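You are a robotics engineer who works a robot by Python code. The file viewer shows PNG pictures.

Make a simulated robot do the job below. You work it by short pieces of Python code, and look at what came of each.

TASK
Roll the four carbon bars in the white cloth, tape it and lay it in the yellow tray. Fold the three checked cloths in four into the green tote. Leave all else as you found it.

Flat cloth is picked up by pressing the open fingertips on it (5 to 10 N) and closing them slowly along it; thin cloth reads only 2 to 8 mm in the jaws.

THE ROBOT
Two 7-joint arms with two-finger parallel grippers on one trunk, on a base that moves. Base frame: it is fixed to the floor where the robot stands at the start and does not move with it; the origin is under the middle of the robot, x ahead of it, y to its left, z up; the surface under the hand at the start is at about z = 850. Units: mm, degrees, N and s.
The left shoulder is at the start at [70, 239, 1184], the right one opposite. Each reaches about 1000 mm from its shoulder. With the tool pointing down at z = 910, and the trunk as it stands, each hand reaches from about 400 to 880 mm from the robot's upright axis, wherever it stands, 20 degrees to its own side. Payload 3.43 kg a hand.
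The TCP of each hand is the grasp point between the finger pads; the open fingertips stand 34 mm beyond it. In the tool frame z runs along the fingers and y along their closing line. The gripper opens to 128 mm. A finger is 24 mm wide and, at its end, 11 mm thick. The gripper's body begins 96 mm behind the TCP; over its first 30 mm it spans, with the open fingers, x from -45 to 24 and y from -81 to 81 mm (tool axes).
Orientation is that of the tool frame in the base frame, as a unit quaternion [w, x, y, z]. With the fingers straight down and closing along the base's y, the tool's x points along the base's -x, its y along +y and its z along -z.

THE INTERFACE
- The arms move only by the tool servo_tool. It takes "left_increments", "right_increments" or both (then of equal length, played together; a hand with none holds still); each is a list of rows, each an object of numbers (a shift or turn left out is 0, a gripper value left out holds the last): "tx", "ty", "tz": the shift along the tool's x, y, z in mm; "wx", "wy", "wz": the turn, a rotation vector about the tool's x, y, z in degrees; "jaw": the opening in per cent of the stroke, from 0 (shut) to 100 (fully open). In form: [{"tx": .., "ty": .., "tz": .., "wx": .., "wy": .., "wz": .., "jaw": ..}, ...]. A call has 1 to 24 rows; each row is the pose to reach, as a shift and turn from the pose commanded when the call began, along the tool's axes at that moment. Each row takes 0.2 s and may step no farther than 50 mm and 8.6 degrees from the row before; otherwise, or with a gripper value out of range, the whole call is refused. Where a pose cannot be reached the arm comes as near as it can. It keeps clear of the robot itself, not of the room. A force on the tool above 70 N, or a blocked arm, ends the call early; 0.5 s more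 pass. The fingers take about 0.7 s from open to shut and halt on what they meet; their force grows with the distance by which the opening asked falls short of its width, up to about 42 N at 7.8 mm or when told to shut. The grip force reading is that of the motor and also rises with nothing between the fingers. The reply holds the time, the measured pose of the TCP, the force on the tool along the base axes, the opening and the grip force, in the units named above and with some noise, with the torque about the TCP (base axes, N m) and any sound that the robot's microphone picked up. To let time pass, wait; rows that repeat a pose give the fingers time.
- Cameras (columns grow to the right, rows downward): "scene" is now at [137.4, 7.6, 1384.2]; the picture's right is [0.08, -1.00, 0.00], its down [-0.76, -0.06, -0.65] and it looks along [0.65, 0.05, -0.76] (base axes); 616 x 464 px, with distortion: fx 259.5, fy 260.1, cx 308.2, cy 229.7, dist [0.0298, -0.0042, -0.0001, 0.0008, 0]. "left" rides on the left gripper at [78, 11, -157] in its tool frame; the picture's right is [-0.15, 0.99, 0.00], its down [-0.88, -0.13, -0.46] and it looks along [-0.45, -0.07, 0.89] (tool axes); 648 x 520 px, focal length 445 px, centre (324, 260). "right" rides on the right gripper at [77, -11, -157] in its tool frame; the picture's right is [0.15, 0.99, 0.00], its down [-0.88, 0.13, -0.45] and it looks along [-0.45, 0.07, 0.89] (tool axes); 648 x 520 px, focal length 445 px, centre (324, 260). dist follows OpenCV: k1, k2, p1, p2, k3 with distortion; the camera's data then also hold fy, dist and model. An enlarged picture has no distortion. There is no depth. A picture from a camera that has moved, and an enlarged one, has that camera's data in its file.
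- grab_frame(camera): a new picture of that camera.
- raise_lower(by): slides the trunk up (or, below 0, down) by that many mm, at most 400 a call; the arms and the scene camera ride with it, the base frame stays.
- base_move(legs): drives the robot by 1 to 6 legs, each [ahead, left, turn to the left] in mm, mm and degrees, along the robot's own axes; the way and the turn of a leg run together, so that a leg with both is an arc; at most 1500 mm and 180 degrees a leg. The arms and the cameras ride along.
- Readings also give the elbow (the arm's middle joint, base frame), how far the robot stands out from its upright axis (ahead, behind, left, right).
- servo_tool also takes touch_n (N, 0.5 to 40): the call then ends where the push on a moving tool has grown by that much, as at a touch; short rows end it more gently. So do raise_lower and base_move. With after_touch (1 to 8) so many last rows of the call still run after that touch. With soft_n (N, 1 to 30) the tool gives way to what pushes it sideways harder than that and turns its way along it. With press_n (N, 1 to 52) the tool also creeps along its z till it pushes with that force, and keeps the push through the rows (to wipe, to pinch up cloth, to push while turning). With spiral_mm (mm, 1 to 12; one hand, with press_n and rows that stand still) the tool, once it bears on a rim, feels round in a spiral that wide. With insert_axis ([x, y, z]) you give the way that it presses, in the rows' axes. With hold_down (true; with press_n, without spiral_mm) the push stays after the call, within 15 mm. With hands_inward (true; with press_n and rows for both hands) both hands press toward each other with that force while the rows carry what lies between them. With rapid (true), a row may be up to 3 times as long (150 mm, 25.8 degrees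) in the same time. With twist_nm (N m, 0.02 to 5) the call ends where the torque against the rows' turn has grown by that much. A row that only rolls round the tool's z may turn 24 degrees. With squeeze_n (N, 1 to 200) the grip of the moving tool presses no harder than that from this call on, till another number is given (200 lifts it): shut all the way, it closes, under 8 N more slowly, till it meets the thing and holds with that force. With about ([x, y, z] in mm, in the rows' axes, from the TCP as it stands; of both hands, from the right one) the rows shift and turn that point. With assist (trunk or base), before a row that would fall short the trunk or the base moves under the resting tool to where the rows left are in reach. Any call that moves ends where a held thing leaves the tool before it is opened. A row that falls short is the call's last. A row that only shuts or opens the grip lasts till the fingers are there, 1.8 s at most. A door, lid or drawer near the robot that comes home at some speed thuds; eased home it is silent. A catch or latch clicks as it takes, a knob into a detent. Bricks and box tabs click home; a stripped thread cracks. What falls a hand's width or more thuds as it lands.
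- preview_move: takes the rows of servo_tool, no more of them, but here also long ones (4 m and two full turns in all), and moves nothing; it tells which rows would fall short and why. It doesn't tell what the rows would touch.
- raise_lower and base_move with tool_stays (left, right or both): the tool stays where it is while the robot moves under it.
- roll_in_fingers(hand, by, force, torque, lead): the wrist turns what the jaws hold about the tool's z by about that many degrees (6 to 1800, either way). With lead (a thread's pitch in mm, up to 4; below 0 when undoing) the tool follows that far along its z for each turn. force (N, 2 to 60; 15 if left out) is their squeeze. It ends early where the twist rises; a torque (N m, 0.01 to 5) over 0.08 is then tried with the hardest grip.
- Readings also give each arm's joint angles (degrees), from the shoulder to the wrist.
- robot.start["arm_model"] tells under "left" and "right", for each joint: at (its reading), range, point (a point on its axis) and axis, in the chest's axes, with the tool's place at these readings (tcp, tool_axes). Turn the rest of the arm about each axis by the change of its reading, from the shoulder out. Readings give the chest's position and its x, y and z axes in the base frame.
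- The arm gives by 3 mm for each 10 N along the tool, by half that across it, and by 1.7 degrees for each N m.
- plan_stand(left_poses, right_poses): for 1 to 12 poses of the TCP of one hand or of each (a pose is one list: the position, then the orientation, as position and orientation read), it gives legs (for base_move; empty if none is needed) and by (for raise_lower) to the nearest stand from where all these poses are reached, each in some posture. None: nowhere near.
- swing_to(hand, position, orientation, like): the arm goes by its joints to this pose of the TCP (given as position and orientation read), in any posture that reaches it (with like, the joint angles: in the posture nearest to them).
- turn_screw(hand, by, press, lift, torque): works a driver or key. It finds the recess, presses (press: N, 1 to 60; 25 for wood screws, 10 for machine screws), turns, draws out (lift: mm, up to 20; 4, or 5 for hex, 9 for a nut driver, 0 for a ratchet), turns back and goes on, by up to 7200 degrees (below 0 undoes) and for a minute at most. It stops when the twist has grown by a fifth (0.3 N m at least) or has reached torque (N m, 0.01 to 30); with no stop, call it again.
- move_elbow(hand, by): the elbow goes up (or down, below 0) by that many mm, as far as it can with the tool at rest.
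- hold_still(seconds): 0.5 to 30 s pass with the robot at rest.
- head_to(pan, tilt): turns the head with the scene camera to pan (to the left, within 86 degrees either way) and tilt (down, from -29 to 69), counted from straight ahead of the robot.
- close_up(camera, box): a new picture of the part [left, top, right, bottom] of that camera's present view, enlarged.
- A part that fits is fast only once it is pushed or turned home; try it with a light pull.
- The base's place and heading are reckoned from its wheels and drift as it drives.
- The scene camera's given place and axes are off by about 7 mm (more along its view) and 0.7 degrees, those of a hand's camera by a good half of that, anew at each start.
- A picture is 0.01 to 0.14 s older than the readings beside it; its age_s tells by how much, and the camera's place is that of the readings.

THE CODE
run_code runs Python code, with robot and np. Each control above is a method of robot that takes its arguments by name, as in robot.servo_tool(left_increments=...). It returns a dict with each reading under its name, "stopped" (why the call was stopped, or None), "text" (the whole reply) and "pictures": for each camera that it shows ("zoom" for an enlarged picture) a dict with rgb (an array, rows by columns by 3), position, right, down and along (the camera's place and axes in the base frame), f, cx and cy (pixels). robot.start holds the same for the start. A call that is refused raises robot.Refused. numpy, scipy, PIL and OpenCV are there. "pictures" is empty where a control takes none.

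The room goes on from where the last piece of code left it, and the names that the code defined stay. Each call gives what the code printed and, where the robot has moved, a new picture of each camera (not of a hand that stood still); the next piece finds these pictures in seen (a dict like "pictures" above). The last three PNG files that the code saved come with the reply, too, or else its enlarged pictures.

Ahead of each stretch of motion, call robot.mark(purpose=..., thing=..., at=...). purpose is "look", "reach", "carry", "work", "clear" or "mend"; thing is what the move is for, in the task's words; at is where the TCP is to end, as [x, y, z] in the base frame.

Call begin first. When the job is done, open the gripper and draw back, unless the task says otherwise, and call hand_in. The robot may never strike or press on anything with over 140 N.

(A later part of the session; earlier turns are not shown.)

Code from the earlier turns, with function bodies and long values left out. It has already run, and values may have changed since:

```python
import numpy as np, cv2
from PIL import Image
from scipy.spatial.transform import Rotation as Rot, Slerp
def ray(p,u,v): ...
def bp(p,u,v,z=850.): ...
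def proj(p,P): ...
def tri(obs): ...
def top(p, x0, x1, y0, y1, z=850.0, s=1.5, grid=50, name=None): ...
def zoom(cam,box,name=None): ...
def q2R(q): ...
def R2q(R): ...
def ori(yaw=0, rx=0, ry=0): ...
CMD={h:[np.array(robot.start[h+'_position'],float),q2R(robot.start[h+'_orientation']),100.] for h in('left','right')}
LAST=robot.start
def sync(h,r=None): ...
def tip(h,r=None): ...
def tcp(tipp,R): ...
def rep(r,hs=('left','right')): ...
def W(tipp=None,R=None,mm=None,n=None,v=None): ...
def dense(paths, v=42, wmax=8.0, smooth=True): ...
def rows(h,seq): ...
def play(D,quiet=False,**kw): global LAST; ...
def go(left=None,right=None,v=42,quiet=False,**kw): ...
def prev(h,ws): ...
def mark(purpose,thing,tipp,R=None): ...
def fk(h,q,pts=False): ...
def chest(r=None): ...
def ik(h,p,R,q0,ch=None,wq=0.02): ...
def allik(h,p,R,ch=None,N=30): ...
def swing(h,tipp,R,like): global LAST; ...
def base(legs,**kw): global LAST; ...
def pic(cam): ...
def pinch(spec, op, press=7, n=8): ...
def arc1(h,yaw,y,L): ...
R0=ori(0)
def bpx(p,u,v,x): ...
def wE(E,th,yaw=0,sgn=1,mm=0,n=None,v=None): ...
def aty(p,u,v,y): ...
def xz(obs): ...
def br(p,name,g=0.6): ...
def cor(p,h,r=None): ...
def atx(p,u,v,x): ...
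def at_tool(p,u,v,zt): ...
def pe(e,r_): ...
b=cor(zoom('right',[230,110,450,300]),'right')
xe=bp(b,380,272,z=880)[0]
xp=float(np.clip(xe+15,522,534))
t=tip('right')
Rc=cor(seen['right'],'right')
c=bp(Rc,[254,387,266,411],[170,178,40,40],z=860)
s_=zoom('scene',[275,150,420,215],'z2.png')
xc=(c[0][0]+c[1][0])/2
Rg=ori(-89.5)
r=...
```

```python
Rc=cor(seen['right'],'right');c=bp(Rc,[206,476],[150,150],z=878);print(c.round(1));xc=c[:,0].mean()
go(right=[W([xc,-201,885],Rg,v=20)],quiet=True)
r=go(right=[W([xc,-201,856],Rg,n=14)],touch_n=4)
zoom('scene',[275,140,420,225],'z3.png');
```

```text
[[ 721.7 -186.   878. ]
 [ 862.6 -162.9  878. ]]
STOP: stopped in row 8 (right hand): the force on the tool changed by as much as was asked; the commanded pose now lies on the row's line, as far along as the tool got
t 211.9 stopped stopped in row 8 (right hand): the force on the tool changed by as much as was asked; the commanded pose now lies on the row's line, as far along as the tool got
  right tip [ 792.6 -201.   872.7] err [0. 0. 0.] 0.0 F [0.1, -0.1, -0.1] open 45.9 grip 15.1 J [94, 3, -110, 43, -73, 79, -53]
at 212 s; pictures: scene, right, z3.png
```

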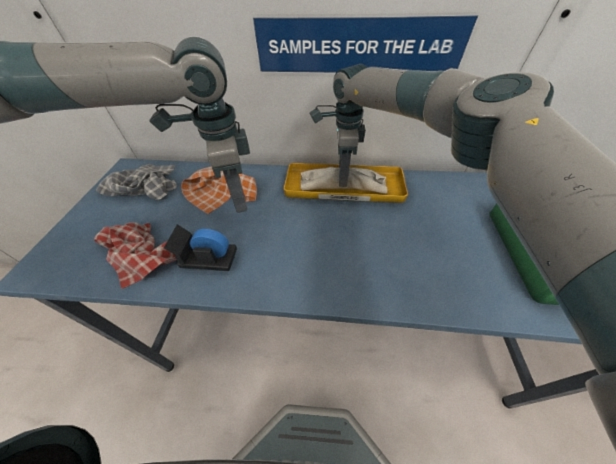

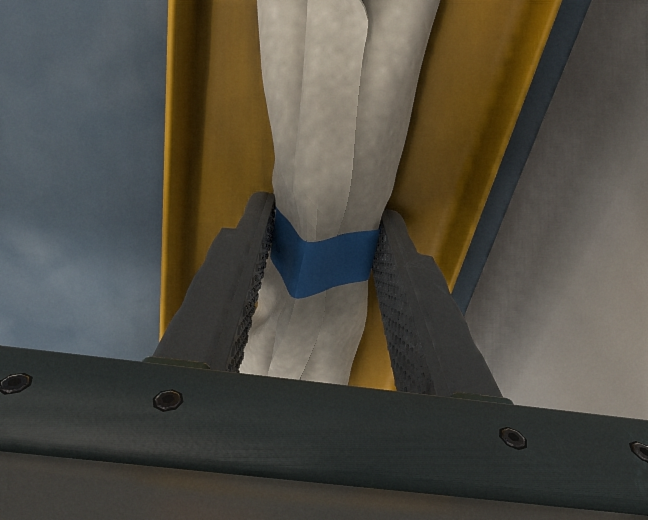

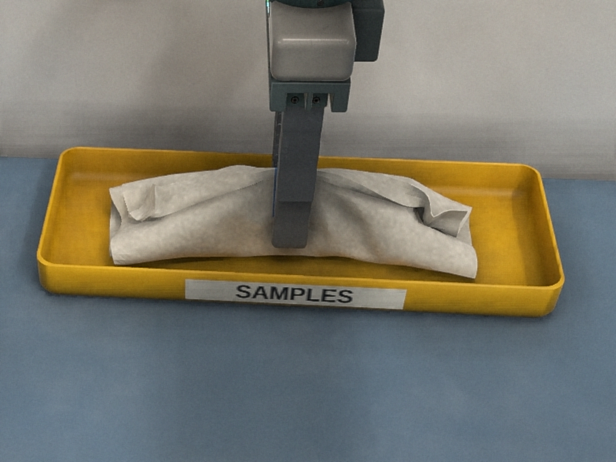

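```python
mark('clear','white cloth',[620,-330,1000],ori(-20))
r=go(right=[W([792.5,-201,873],Rg,60,n=4),W([792.5,-201,873],Rg,84,n=3),W([790,-201,935],Rg,84,v=30)],squeeze_n=200)
zoom('right',[150,0,520,380],'z1.png');P8=pic('right')
r=go(right=[W([600,-330,990],ori(-15),40)])
zoom('scene',[275,140,420,225],'z2.png');zoom('scene',[85,140,275,300],'z3.png');
```

```text
t 214.5 stopped None
  right tip [ 789.  -201.1  934.9] err [-1.1 -0.1 -0.1] 0.2 F [0.7, -0.5, -0.1] open 83.6 grip 0.1 J [98, 4, -109, 46, -72, 83, -52]
t 217.1 stopped None
  right tip [ 598.2 -331.4  989.3] err [-1.9 -1.4 -0.7] 0.2 F [0.3, 0.0, 1.0] open 39.6 grip 0.0 J [109, 37, -105, 104, -77, 83, -100]
at 217 s; pictures: scene, right, z1.png, z2.png, z3.png
```

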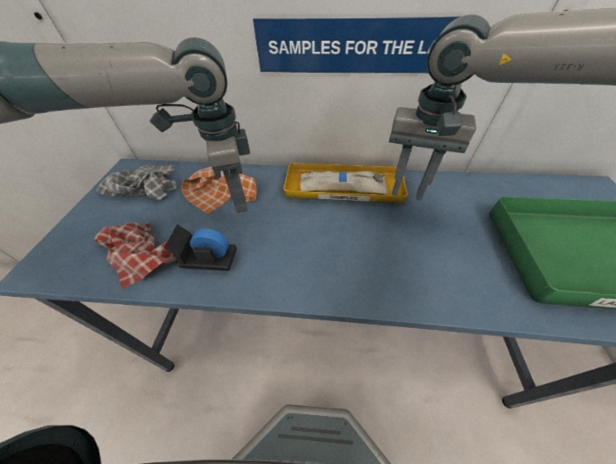

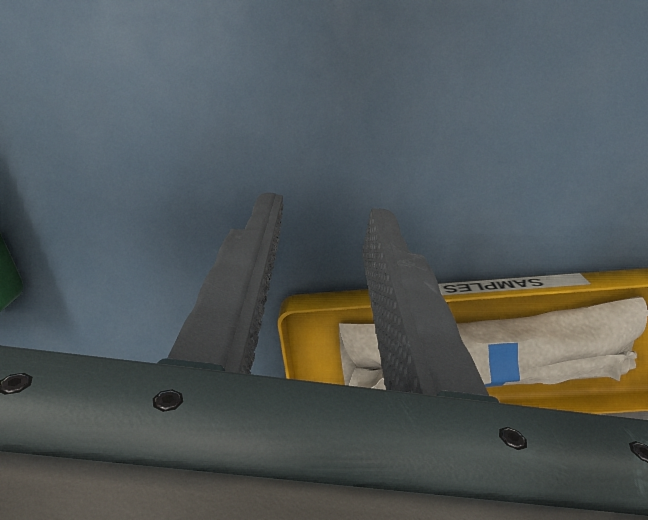

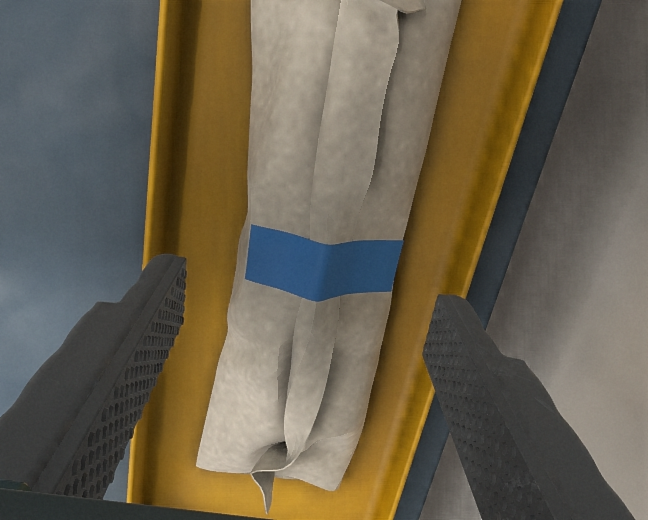

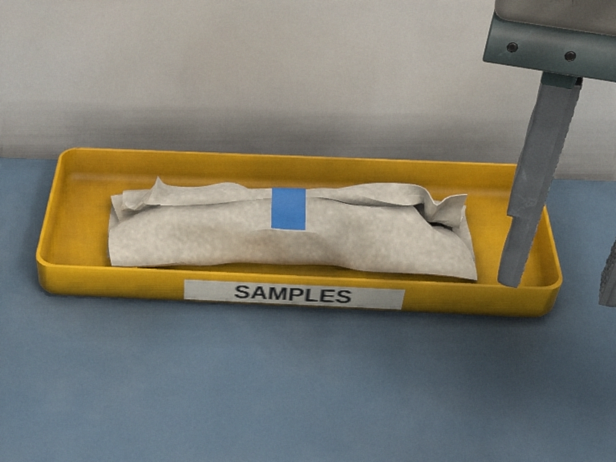

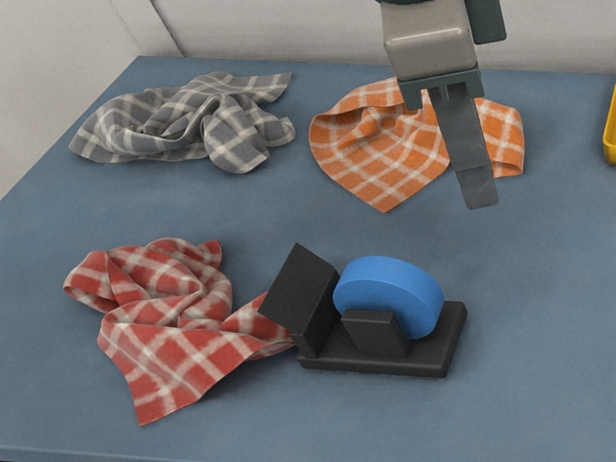

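```python
S1=seen['scene'];print(bp(zoom('scene',[85,140,275,300]),384,212,z=851).round(1))
mark('reach','orange checked cloth',[672,190,851],ori(8))
r=go(left=[W([640,150,975],ori(-15),28),W([690,185,965],ori(5))])
top(cor(pic('left'),'left'),600,900,30,330,z=853,s=2.6,grid=20,name='t1.png');zoom('scene',[170,150,270,225],'z2.png');
```

```text
[633.8 181.6 851. ]
t 219.7 stopped None
  left tip [686.8 186.2 964.7] err [-3.1  1.3 -0.3] 0.7 F [-1.1, 0.5, 0.2] open 27.8 grip 0.0 J [102, 45, -102, 84, 99, -88, 44]
at 220 s; pictures: scene, left, t1.png, z2.png
```

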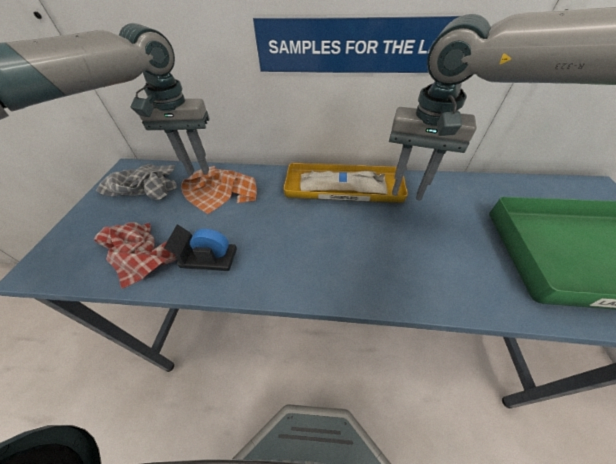

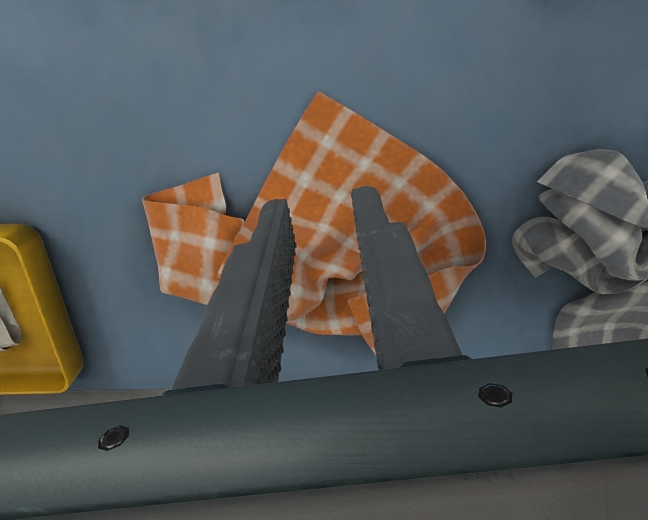

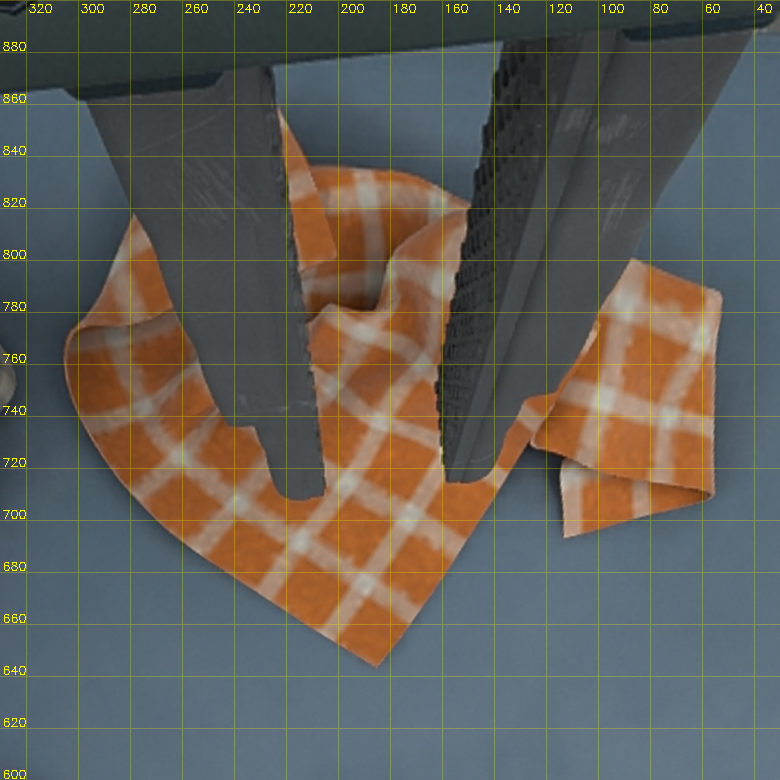

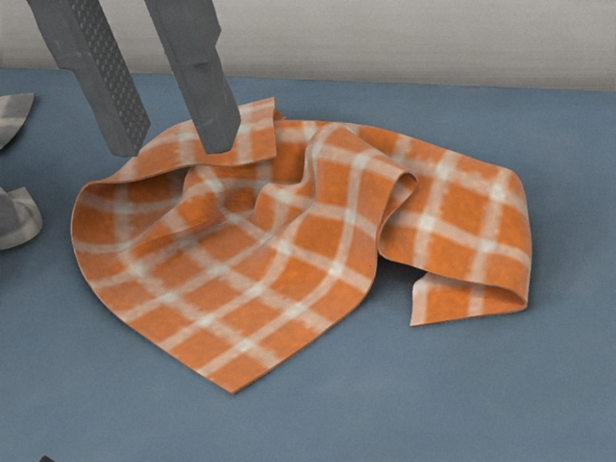

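```python
Ro=ori(11.5)
go(left=[W([670,189,880],Ro,28),W([669.5,189,852.5],Ro,n=4)])
r=pinch({'left':[0,0,0]},28,n=7)
Rh=ori(0,0,-40)
wl=[W([680,188,900],Ro,0,v=30),W([700,170,1050],ori(8,0,-15)),W([670,130,1200],ori(0,0,-30)),W([610,30,1262],Rh),W([550,-120,1262],Rh)]
p=prev('left',wl)
if r['left_opening']>0.8 and 'every row' in p['text']:
    mark('carry','orange checked cloth',wl[-1]['p'],Rh)
    r=go(left=wl,v=38)
```

```text
t 222.0 stopped None
  left tip [666.5 190.3 852.1] err [-2.9  1.3 -0.4] 0.4 F [-0.3, 0.5, 1.7] open 27.8 grip 0.1 J [94, 47, -106, 88, 93, -77, 53]
t 226.4 stopped None
  left tip [666.9 190.2 851.8] err [-2.8  1.4 -0.7] 0.7 F [0.5, 0.8, 5.7] open 0.0 grip 32.8 J [94, 47, -105, 88, 93, -77, 53]
left every row is in reach
at 226 s; pictures: scene, left
```

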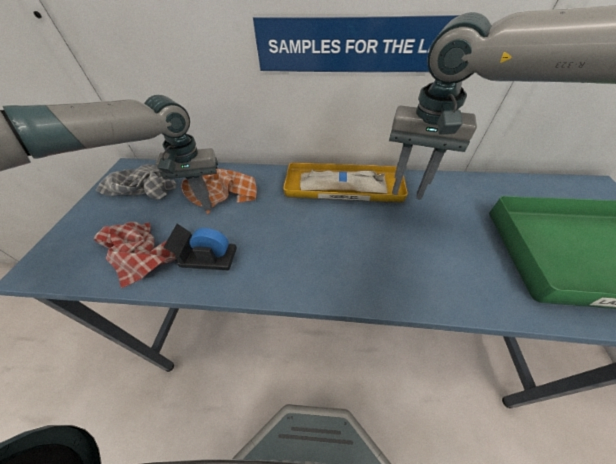

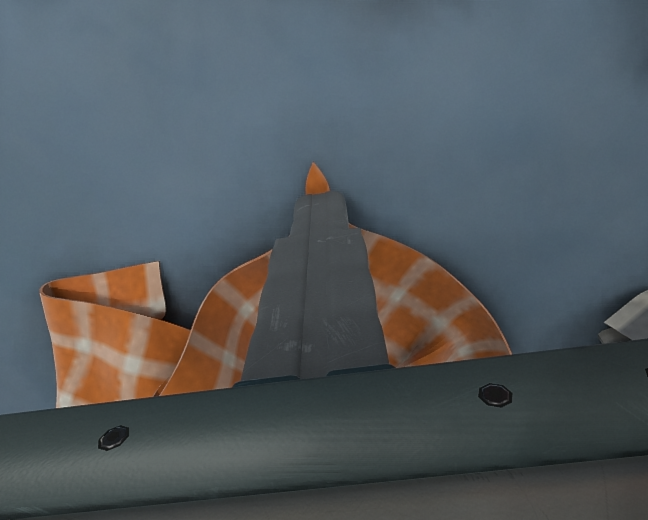

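```python
mark('carry','orange checked cloth',wl[-1]['p'],Rh)
r=go(left=[W([676,189,890],Ro,0,v=25),W([690,182,950],ori(10,0,-6))])
zoom('scene',[150,130,280,228],'z2.png');
```

```text
t 227.7 stopped None
  left tip [690.8 181.9 947.3] err [ 1.  -0.4 -2.7] 0.5 F [0.2, 0.7, 0.3] open 0.0 grip 32.7 J [102, 47, -103, 90, 94, -82, 53]
at 228 s; pictures: scene, left, z2.png
```

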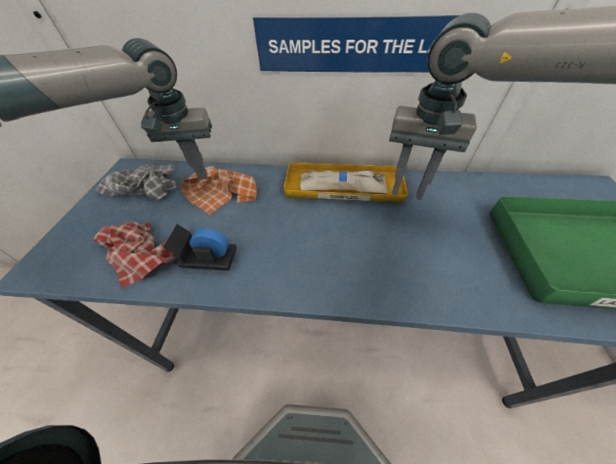

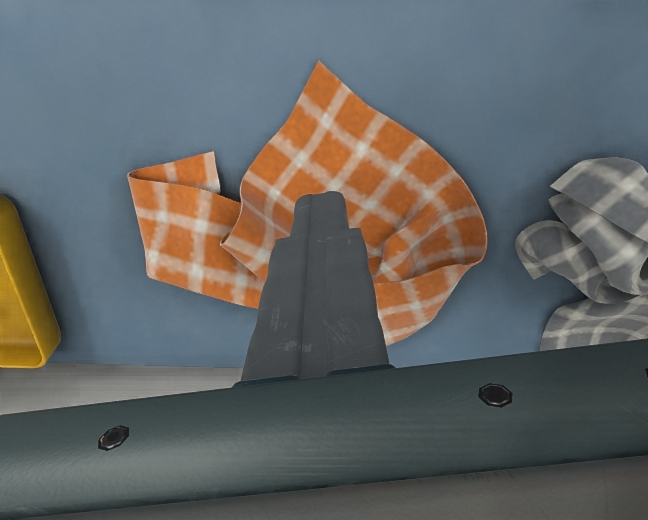

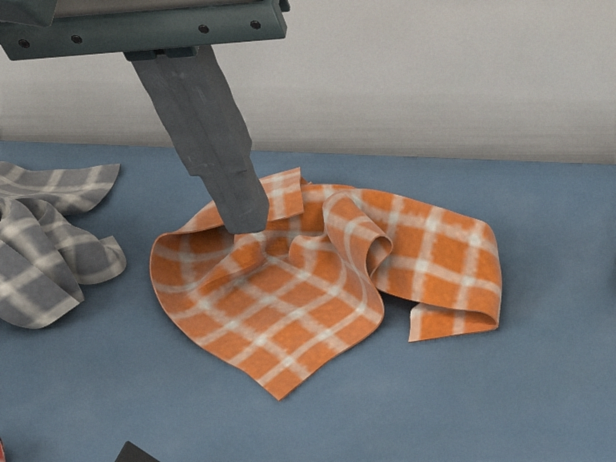

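```python
Lc=cor(seen['left'],'left')
c=bp(Lc,319,61,z=851);e2=bp(Lc,262,152,z=852)-c;e1=bp(Lc,400,126,z=852)-c
print(c.round(1),np.degrees(np.arctan2(e1[1],e1[0])),np.degrees(np.arctan2(e2[1],e2[0])))
def unit(v): v=np.array(v,float);v[2]=0;return v/np.linalg.norm(v)
aa=unit(e2);yaw=np.degrees(np.arctan2(aa[1],aa[0]))+90;Ro=ori(yaw);bb=np.array([np.cos(np.radians(yaw)),np.sin(np.radians(yaw)),0])
pc=c+aa*(10+20)+bb*9
mark('mend','orange checked cloth',pc,Ro)
go(left=[W([pc[0],pc[1],880],Ro,40),W([pc[0],pc[1],855],Ro,n=4)])
r=pinch({'left':aa*10},40,n=9)
zoom('left',[200,100,460,310],'z1.png');
```

```text
[638.6 179.5 851. ] 55.12826021260917 -32.75193681033299
t 230.2 stopped None
  left tip [668.8 171.3 852.2] err [ 0.3  0.3 -2.8] 0.5 F [-0.1, 0.8, 0.9] open 40.0 grip 0.1 J [94, 45, -106, 88, 93, -78, 100]
t 233.1 stopped None
  left tip [676.8 166.  851.7] err [-0.2  0.6 -3.3] 0.4 F [-2.1, 1.4, 7.2] open 2.6 grip 11.7 J [93, 43, -105, 86, 94, -78, 100]
at 233 s; pictures: scene, left, z1.png
```

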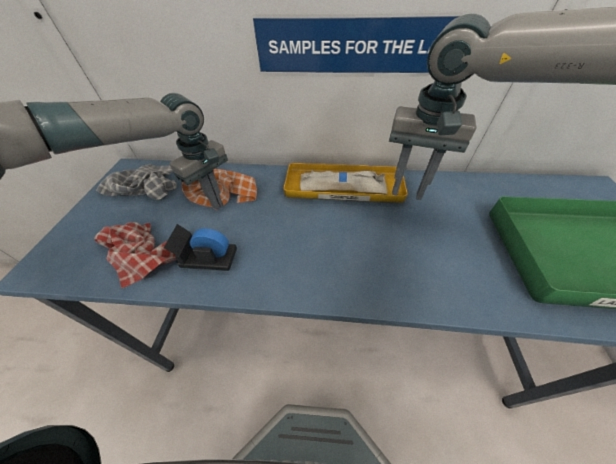

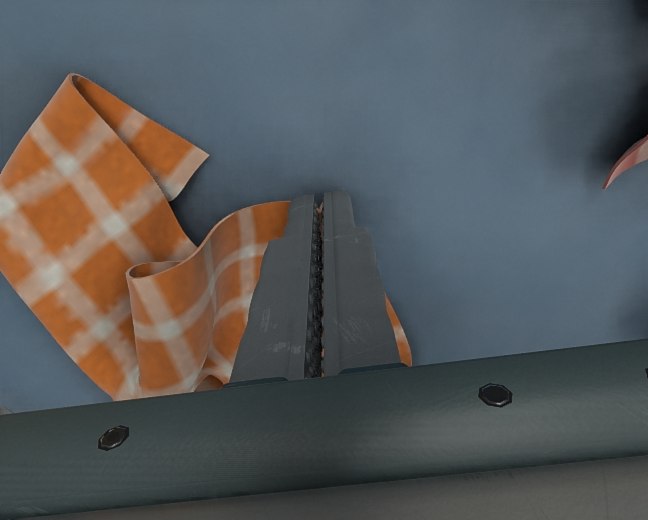

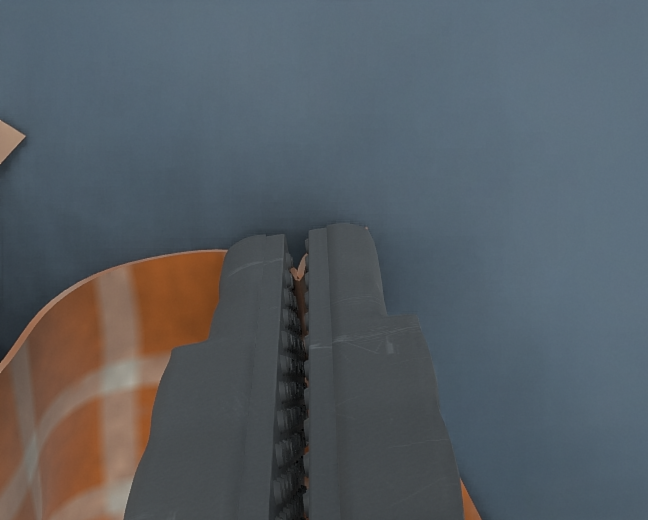

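```python
Rh=ori(0,0,-35)
wl=[W([684,168,900],ori(52),0,v=30),W([700,165,1050],ori(30,0,-12)),W([670,130,1200],ori(8,0,-28)),W([610,30,1255],Rh),W([560,-110,1255],Rh)]
p=prev('left',wl)
if 'every row' in p['text']:
    mark('carry','orange checked cloth',wl[-1]['p'],Rh)
    r=go(left=wl,v=38)
```

```text
left every row is in reach
t 237.6 stopped None
  left tip [ 559.1 -112.2 1250.9] err [-0.9 -2.3 -4.1] 0.1 F [0.0, 0.5, 0.0] open 2.6 grip 11.8 J [130, 22, -88, 114, 96, -92, 91]
at 238 s; pictures: scene, left
```

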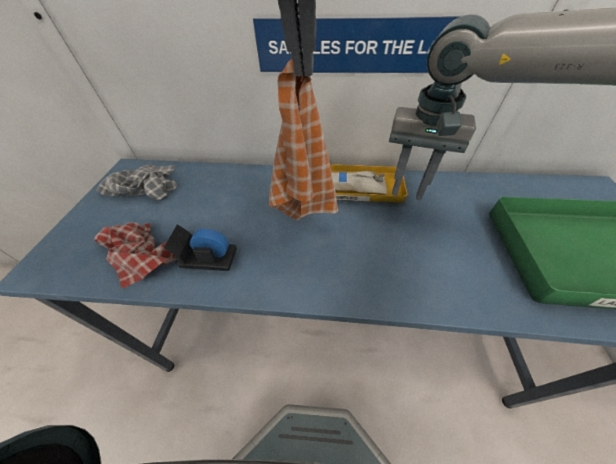

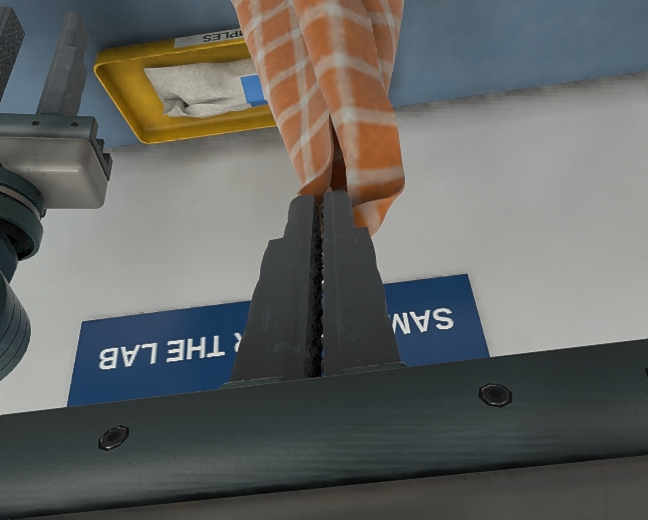

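```python
s_=zoom('scene',[210,50,400,230],'z1.png');s2=zoom('scene',[255,150,355,228],'z2.png');Image.fromarray(pic('right')['rgb']).save('z3.png')
```

```text
at 241 s; pictures: z1.png, z2.png, z3.png
```

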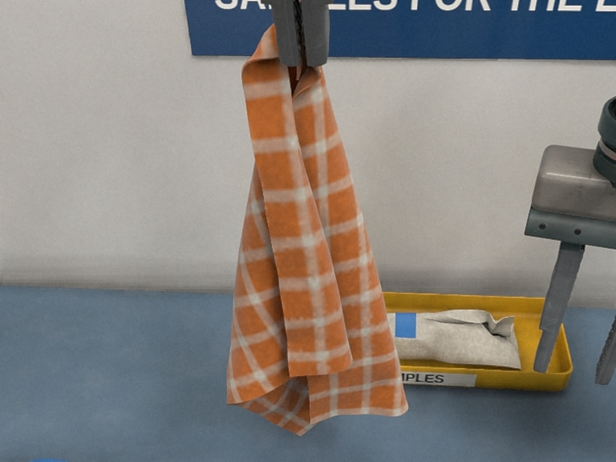

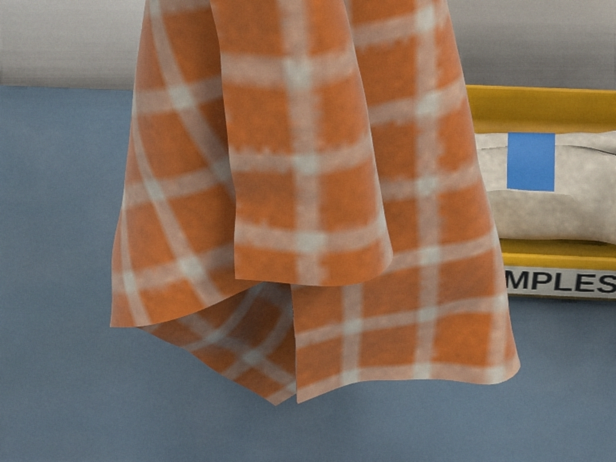

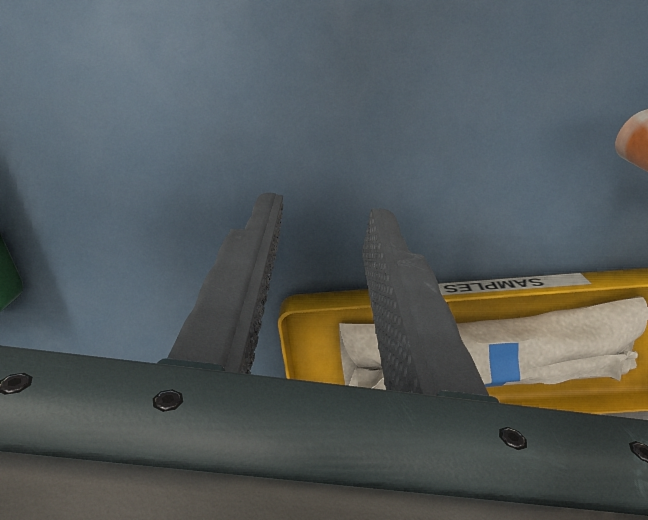

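```python
for nm,uv in [('e1',(235,279)),('e2',(298,403)),('e2 fold',(520,370)),('bottom',(277,404)),('left fold',(111,326))]:
    print(nm,[atx(s2,*uv,x).round().tolist() for x in(520,560,600)])
print('fold by two views',tri([(s2,520,370),(cor(pic('right'),'right'),616,148)]))
def hor(az,pitch,up=True):
    # fingers pointing along azimuth az, pitched down; closing line level; camera above (or below)
    a,p=np.radians([az,pitch]);z=np.array([np.cos(a)*np.cos(p),np.sin(a)*np.cos(p),-np.sin(p)])
    x=np.array([np.cos(a)*np.sin(p),np.sin(a)*np.sin(p),np.cos(p)])*(1 if up else -1)
    return Rot.from_matrix(np.stack([x,np.cross(z,x),z],1))
prev('left',[W([640,-170,1255],ori(65,0,-15))])
prev('right',[W([560,-340,1000],ori(-90)),W([520,-290,1000],hor(30,50)),W([520,-230,1000],hor(15,20)),W([620,-200,980],hor(10,15))])
```

```text
e1 [[520.0, -83.0, 1036.0], [560.0, -77.0, 999.0], [600.0, -70.0, 962.0]]
e2 [[520.0, -103.0, 978.0], [560.0, -99.0, 935.0], [600.0, -95.0, 891.0]]
e2 fold [[520.0, -181.0, 1001.0], [560.0, -185.0, 960.0], [600.0, -188.0, 919.0]]
bottom [[520.0, -96.0, 977.0], [560.0, -91.0, 933.0], [600.0, -85.0, 890.0]]
left fold [[520.0, -39.0, 1012.0], [560.0, -28.0, 972.0], [600.0, -17.0, 932.0]]
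fold by two views (array([ 585.5, -182. ,  943.4]), [8.0, 8.0])
left every row is in reach
right right hand would fall short: row 2, 3, 4 (row 2: joint 4 at its end (1 is at the shoulder); short by 8.0 mm and 7.0 degrees; another posture of the arm reaches the last pose; with assist the robot looks for a place from which the rows are in reach)
at 244 s; pictures: scene
```

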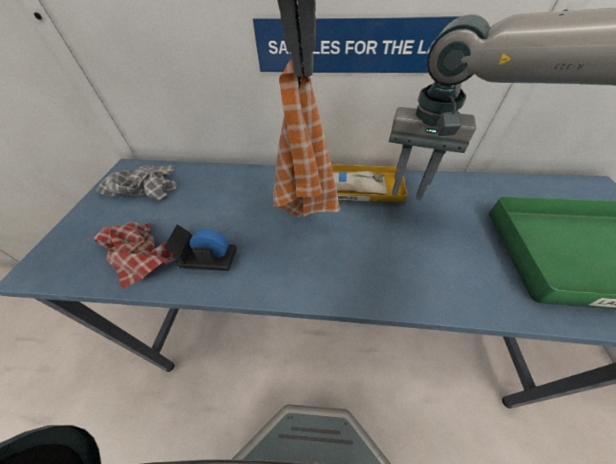

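```python
def track(h,ws,dbase=(0,0,0),q=None,show=True):
    c,A=chest();c=c+np.array(dbase,float);q=np.array(LAST[h+'_joint angles']) if q is None else q
    D=dense({h:ws})[h];worst=0
    for i,(p,R,j) in enumerate(D):
        q,e,el=ik(h,p,R,q,(c,A));worst=max(worst,e)
        if show and (i%5==4 or i==len(D)-1): print('  ',(p+R.apply([0,0,34])).round(),q.round().astype(int),round(e,1),el.round())
    return q,worst
print('right')
track('right',[W([520,-340,1000],ori(-90)),W([470,-260,1000],hor(40,45)),W([500,-200,975],hor(10,15)),W([610,-185,950],hor(10,15)),W([520,-330,1150],ori(-90)),W([340,-330,1050],ori(-90))],dbase=(-90,0,0))
print('left')
track('left',[W([620,-160,1255],ori(65,0,-15))],dbase=(-90,0,0))
```

```text
right
   [ 560. -335.  995.] [ 110   33 -108   92  -74   82  -72] 0.0 [ 346. -594. 1301.]
   [ 520. -340. 1000.] [ 114   35 -112  101  -72   79  -30] 0.0 [ 327. -612. 1322.]
   [ 492. -296. 1000.] [ 112   48 -109  122  -88   57   10] 0.0 [ 275. -689. 1291.]
   [ 475. -250.  996.] [  96   51 -101  142 -139   60   71] 3.5 [ 281. -701. 1210.]
   [ 500. -200.  975.] [ 114   -3 -145  141 -162  104  156] 18.9 [ 388. -350. 1333.]
   [ 597. -206.  979.] [  83   36  -95  127 -162   75   79] 20.3 [ 350. -614. 1137.]
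   [ 565. -258. 1050.] [ 105   45  -97  121 -109   60   29] 0.0 [ 304. -668. 1266.]
   [ 533. -309. 1121.] [ 125   36 -111  100  -65   76  -22] 0.0 [ 290. -617. 1386.]
   [ 412. -330. 1090.] [ 136   36 -122  117  -58   75  -24] 0.0 [ 252. -619. 1432.]
   [ 340. -330. 1050.] [ 136   39 -121  131  -62   69  -12] 0.0 [ 243. -637. 1424.]
left
   [ 593. -138. 1255.] [125  12 -93  78  99 -94 102] 0.0 [ 339.  144. 1425.]
   [ 620. -160. 1255.] [123   5 -95  59 107 -96 119] 0.0 [ 349.   93. 1415.]
at 244 s; pictures: none, as the robot has not moved
```

```python
mark('reach','orange checked cloth',[570,-180,990],hor(10,40))
base([[-90,0,0]])
wl=[W([540,-135,1275],ori(30,0,-25)),W([590,-150,1280],ori(68,0,-18))]
wr=[W([520,-350,1020],ori(-60,10,0),40),W([520,-330,1030],hor(60,55))]
p=prev('left',wl);p2=prev('right',wr)
if 'every row' in p['text'] and 'every row' in p2['text']:
    r=go(left=wl,right=wr)
```

```text
[-85.5, -151.2, 0.1] None
left every row is in reach
right every row is in reach
t 250.9 stopped None
  left tip [ 588.7 -148.9 1280.4] err [-1.4  1.1  0.4] 0.2 F [-0.2, 0.3, -0.2] open 2.6 grip 11.4 J [126, 9, -93, 70, 106, -96, 128]
  right tip [ 519.7 -328.6 1029.6] err [-0.3  1.4 -0.5] 0.1 F [1.4, -0.5, 0.3] open 39.6 grip 0.1 J [111, 57, -107, 117, -78, 51, -2]
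at 251 s; pictures: scene, right, left
```

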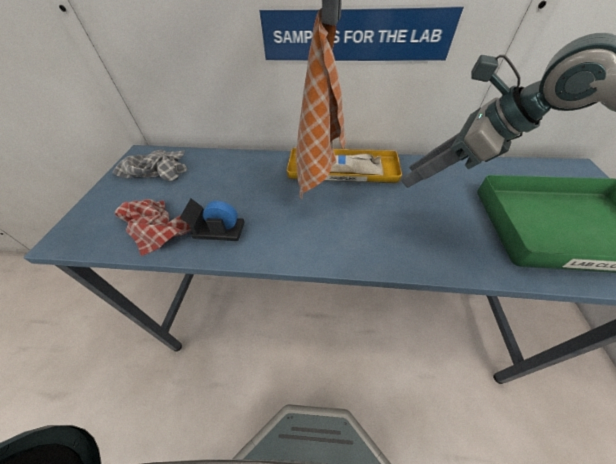

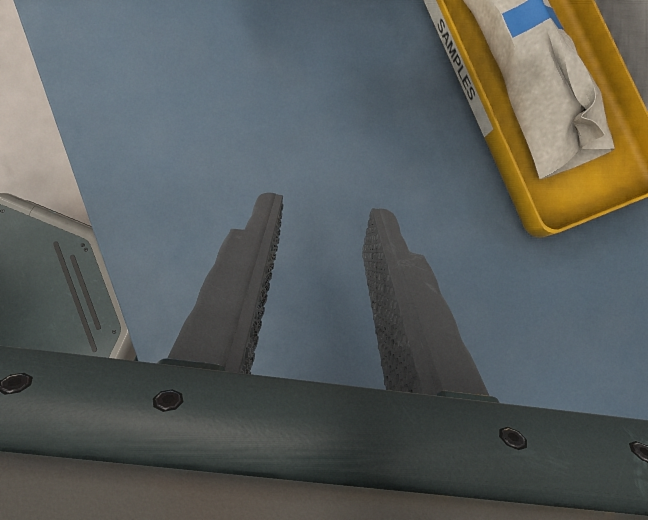

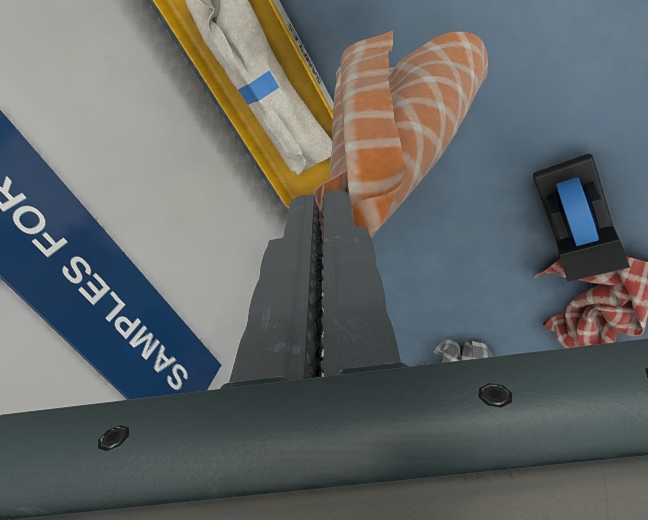

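```python
s_=zoom('scene',[240,10,410,205],'z1.png');s2=zoom('scene',[280,110,370,200],'z2.png');a=cor(zoom('left',[290,10,520,240],'z3.png'),'left')
```

```text
at 252 s; pictures: z1.png, z2.png, z3.png
```

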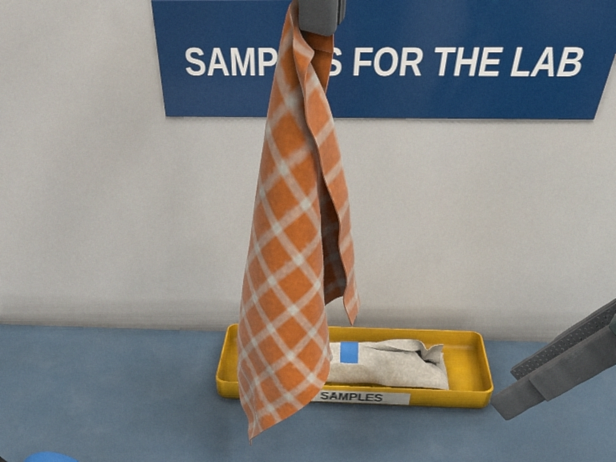

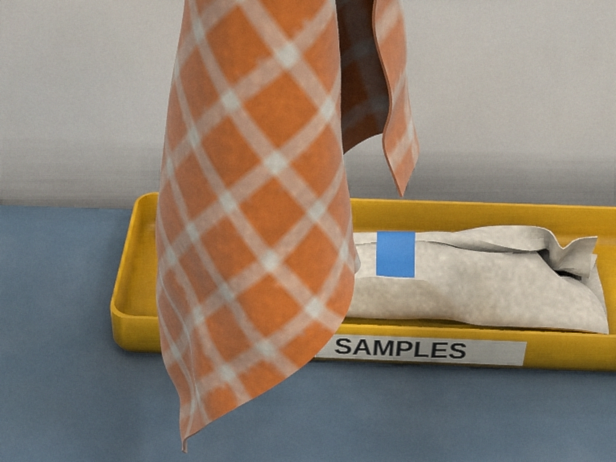

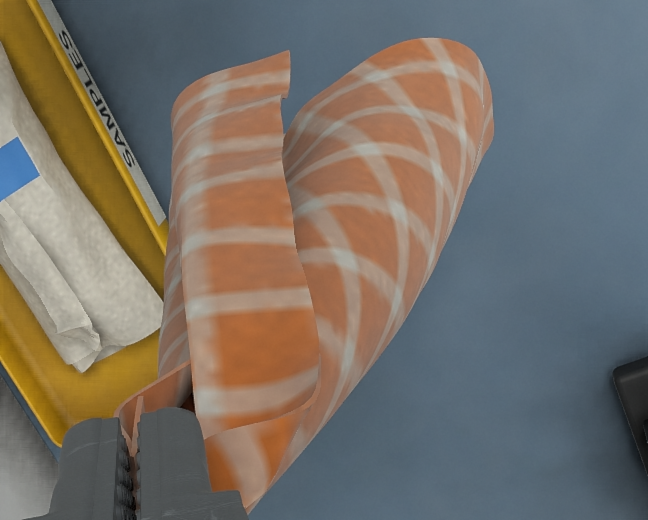

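```python
c1=tri([(s2,402,198),(a,289,50)]);c2=tri([(s2,419,150),(a,173,105)]);print(c1,c2)
print('edge kink',tri([(s2,384,140),(a,281,97)]))
print('big fold',tri([(s2,352,300),(a,430,39)]))
print('len',np.linalg.norm(c1[0]-tip('left')))
# a second pair of pictures, to see whether it still sways
s3=zoom('scene',[280,110,370,200],'z2.png');a3=cor(zoom('left',[290,10,520,240],'z3.png'),'left')
```

```text
(array([ 572.6, -184.4, 1056.9]), [2.5, 2.5]) (array([ 620. , -191. , 1052.6]), [0.3, 0.3])
edge kink (array([ 576.4, -174.5, 1081.6]), [2.6, 2.6])
big fold (array([ 531.3, -163.1, 1033.2]), [0.5, 0.5])
len 226.8698391563154
at 252 s; pictures: z2.png, z3.png
```

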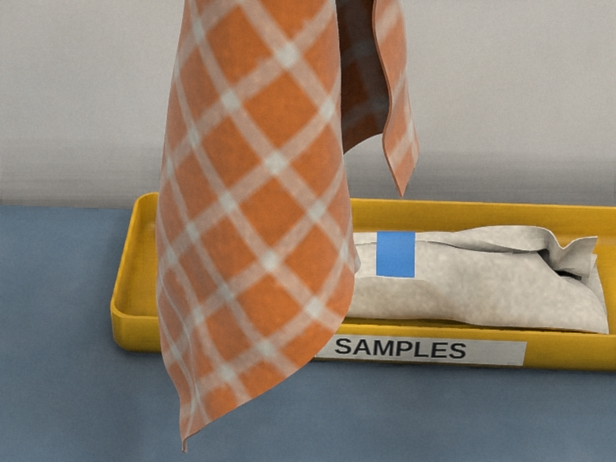

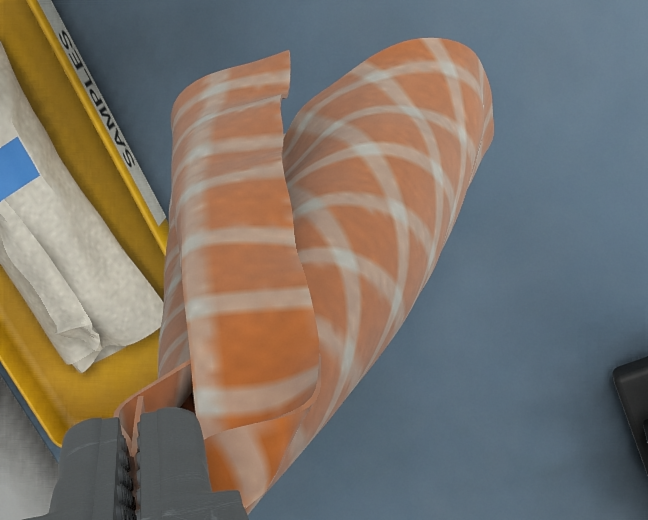

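```python
G=np.array([596,-183,1067.]);RG=hor(14,32);zg=RG.apply([0,0,1])
wr=[W([505,-250,1090],hor(30,42),36),W(G-zg*60,RG),W(G,RG)]
p=prev('right',wr)
if 'every row' in p['text']:
    mark('reach','orange checked cloth',G,RG)
    r=go(right=wr[:2])
```

```text
right every row is in reach
t 253.8 stopped None
  right tip [ 546.  -192.9 1099.4] err [-0.7  2.4  0.6] 0.1 F [0.1, 1.4, -0.6] open 36.6 grip 0.0 J [111, 30, -102, 134, -137, 80, 100]
at 254 s; pictures: scene, right
```

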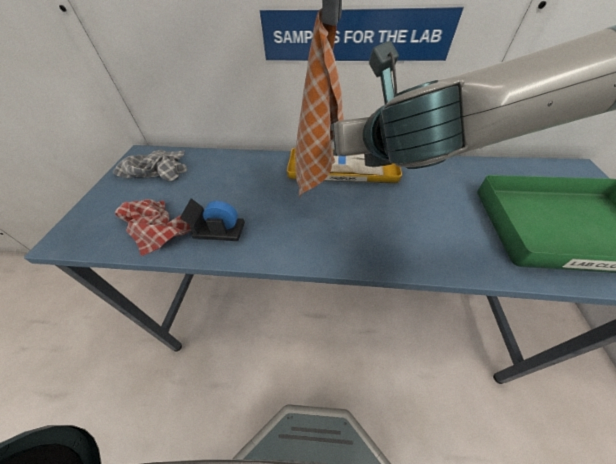

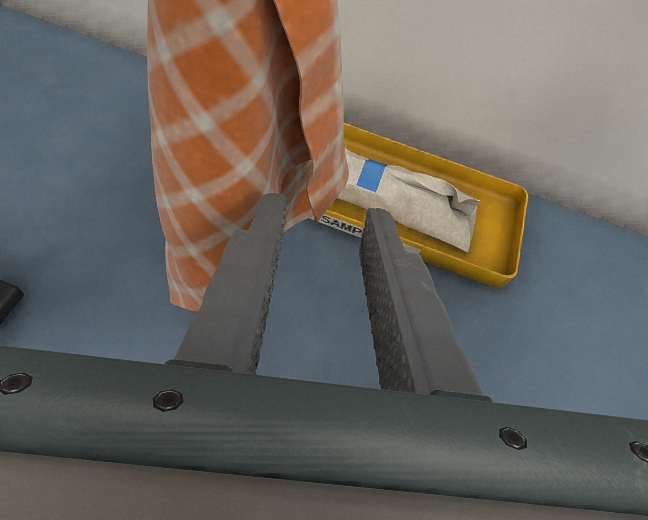

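```python
Rc=cor(seen['right'],'right');a3=cor(zoom('left',[290,10,520,240]),'left')
c1=tri([(s2,402,198),(a3,289,50),(Rc,317,221)]);ck=tri([(s2,384,140),(a3,281,97),(Rc,306,186)]);print(c1,ck)
Rr=q2R(LAST['right_orientation']);t0=tip('right')
lc=Rr.inv().apply(c1[0]-t0);lk=Rr.inv().apply(ck[0]-t0);print(lc.round(1),lk.round(1))
# corner 20 mm inside the tips, near the lower side of the pads
d=np.array([lc[0]+10,(lc[1]+lk[1])/2+3,lc[2]+18]);print(d.round(1))
t1=CMD['right'][0]+CMD['right'][1].apply([0,0,34])+Rr.apply(d)
r=go(right=[W(t1,RG,v=22)])
zoom('right',[200,120,460,330],'z1.png');zoom('left',[290,0,520,230],'z2.png');
```

```text
(array([ 574.5, -184.8, 1058.1]), [3.2, 3.0, 3.8]) (array([ 577.6, -174.9, 1082.6]), [3.1, 2.7, 2.8])
[-19.3  -1.   47. ] [ 4.3 -9.9 38.6]
[-9.3 -2.5 65. ]
t 256.3 stopped None
  right tip [ 594.7 -178.2 1056.8] err [0.  2.6 0.4] 0.1 F [1.0, 0.4, 0.0] open 36.6 grip 0.0 J [106, 28, -106, 126, -144, 75, 98]
at 257 s; pictures: scene, right, z1.png, z2.png
```

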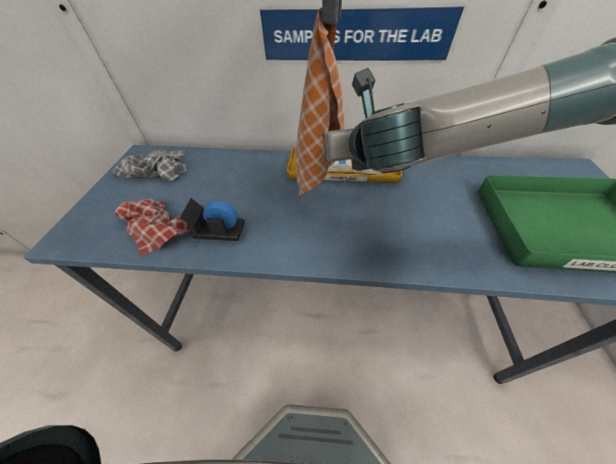

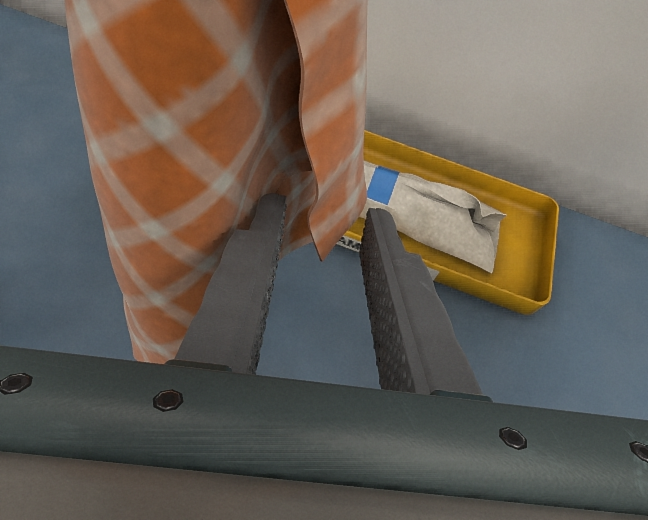

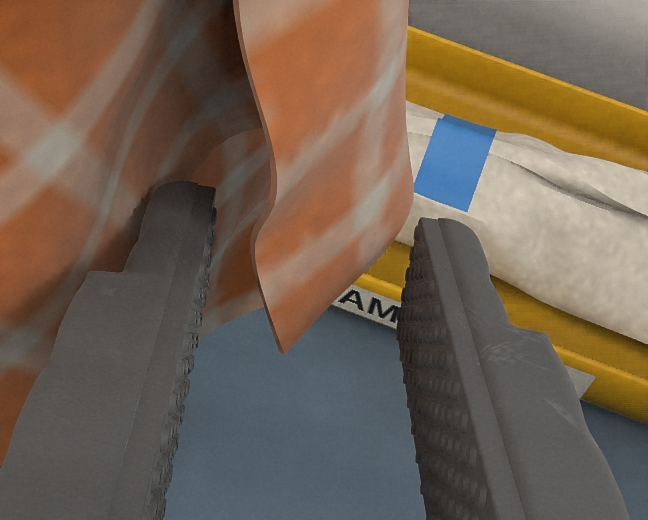

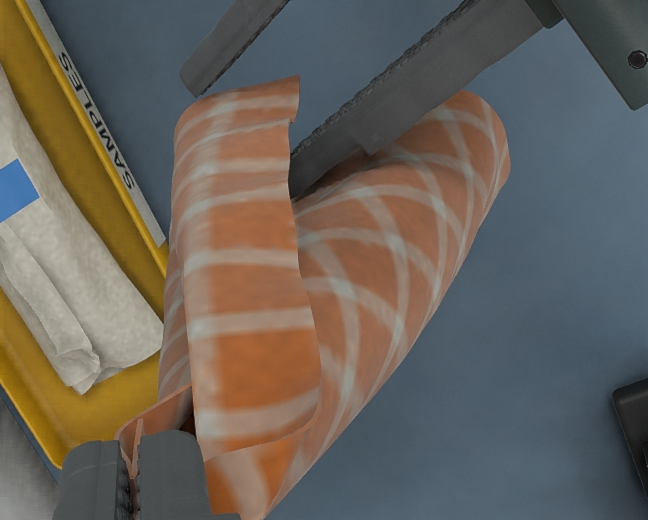

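```python
r=go(right=[W(t1+[1,-2,5],RG,18,n=2),W(mm=0),W(n=1)])
zoom('right',[200,120,460,330],'z1.png');
```

```text
t 264.7 stopped None
  right tip [ 595.1 -180.8 1061.5] err [-0.6  2.1  0.1] 0.2 F [0.7, 0.6, -0.2] open 2.2 grip 8.9 J [106, 29, -105, 126, -143, 75, 97]
at 265 s; pictures: scene, right, z1.png
```

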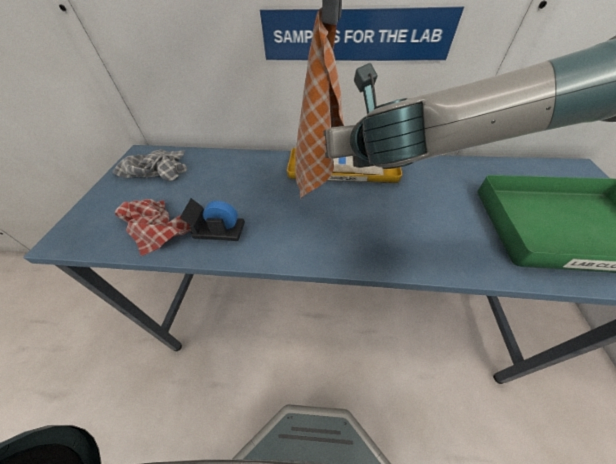

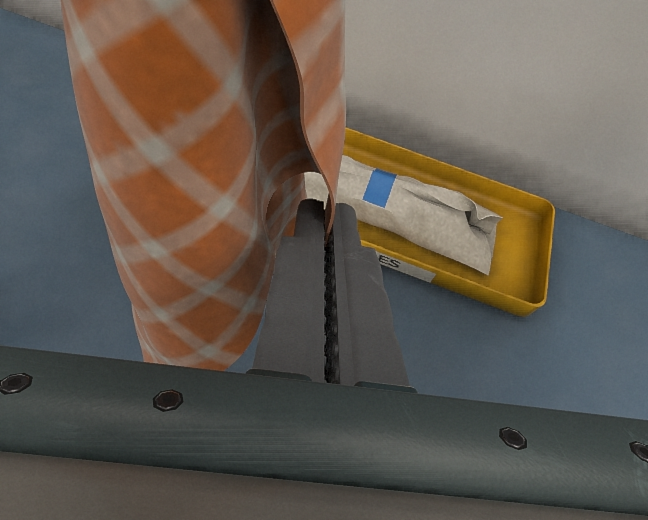

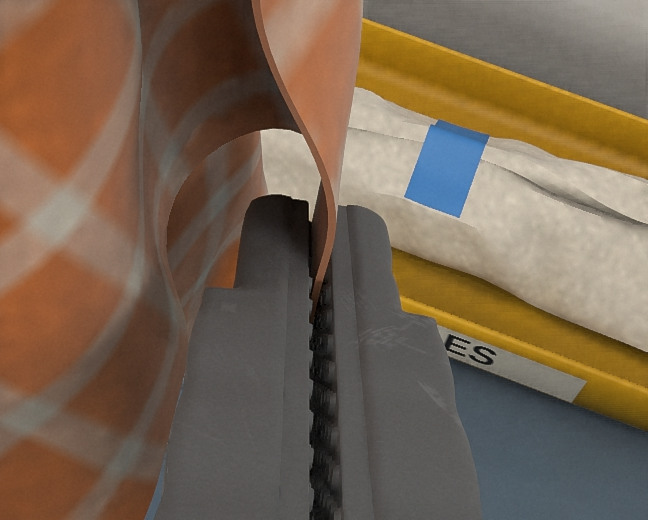

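```python
wl=[W([600,-150,1265],ori(85,0,-14)),W([605,-160,1225],ori(100,0,-8)),W([600,-170,1190],ori(108,0,-4))]
wr=[W([520,-215,1085],hor(14,50)),W([430,-205,1130],hor(8,70)),W([388,-178,1188],hor(2,82))]
for l_,r_ in zip(wl,wr): print(np.linalg.norm(l_['p']-r_['p']).round())
p=prev('left',wl);p2=prev('right',wr)
if 'every row' in p['text'] and 'every row' in p2['text']:
    mark('work','orange checked cloth',wr[-1]['p'],wr[-1]['R'])
    r=go(left=wl,right=wr,v=32)
```

```text
207.0
204.0
212.0
left every row is in reach
right every row is in reach
t 267.4 stopped None
  left tip [ 598.6 -168.7 1191. ] err [-1.5  1.3  1. ] 0.2 F [-0.7, 0.8, 0.2] open 2.6 grip 11.7 J [119, 4, -97, 59, 114, -98, 163]
  right tip [ 386.7 -175.2 1188.2] err [-1.4  2.8  0.2] 0.2 F [0.3, -0.4, -0.2] open 2.2 grip 8.6 J [128, 21, -90, 110, -61, 90, 87]
at 268 s; pictures: scene, right, left
```

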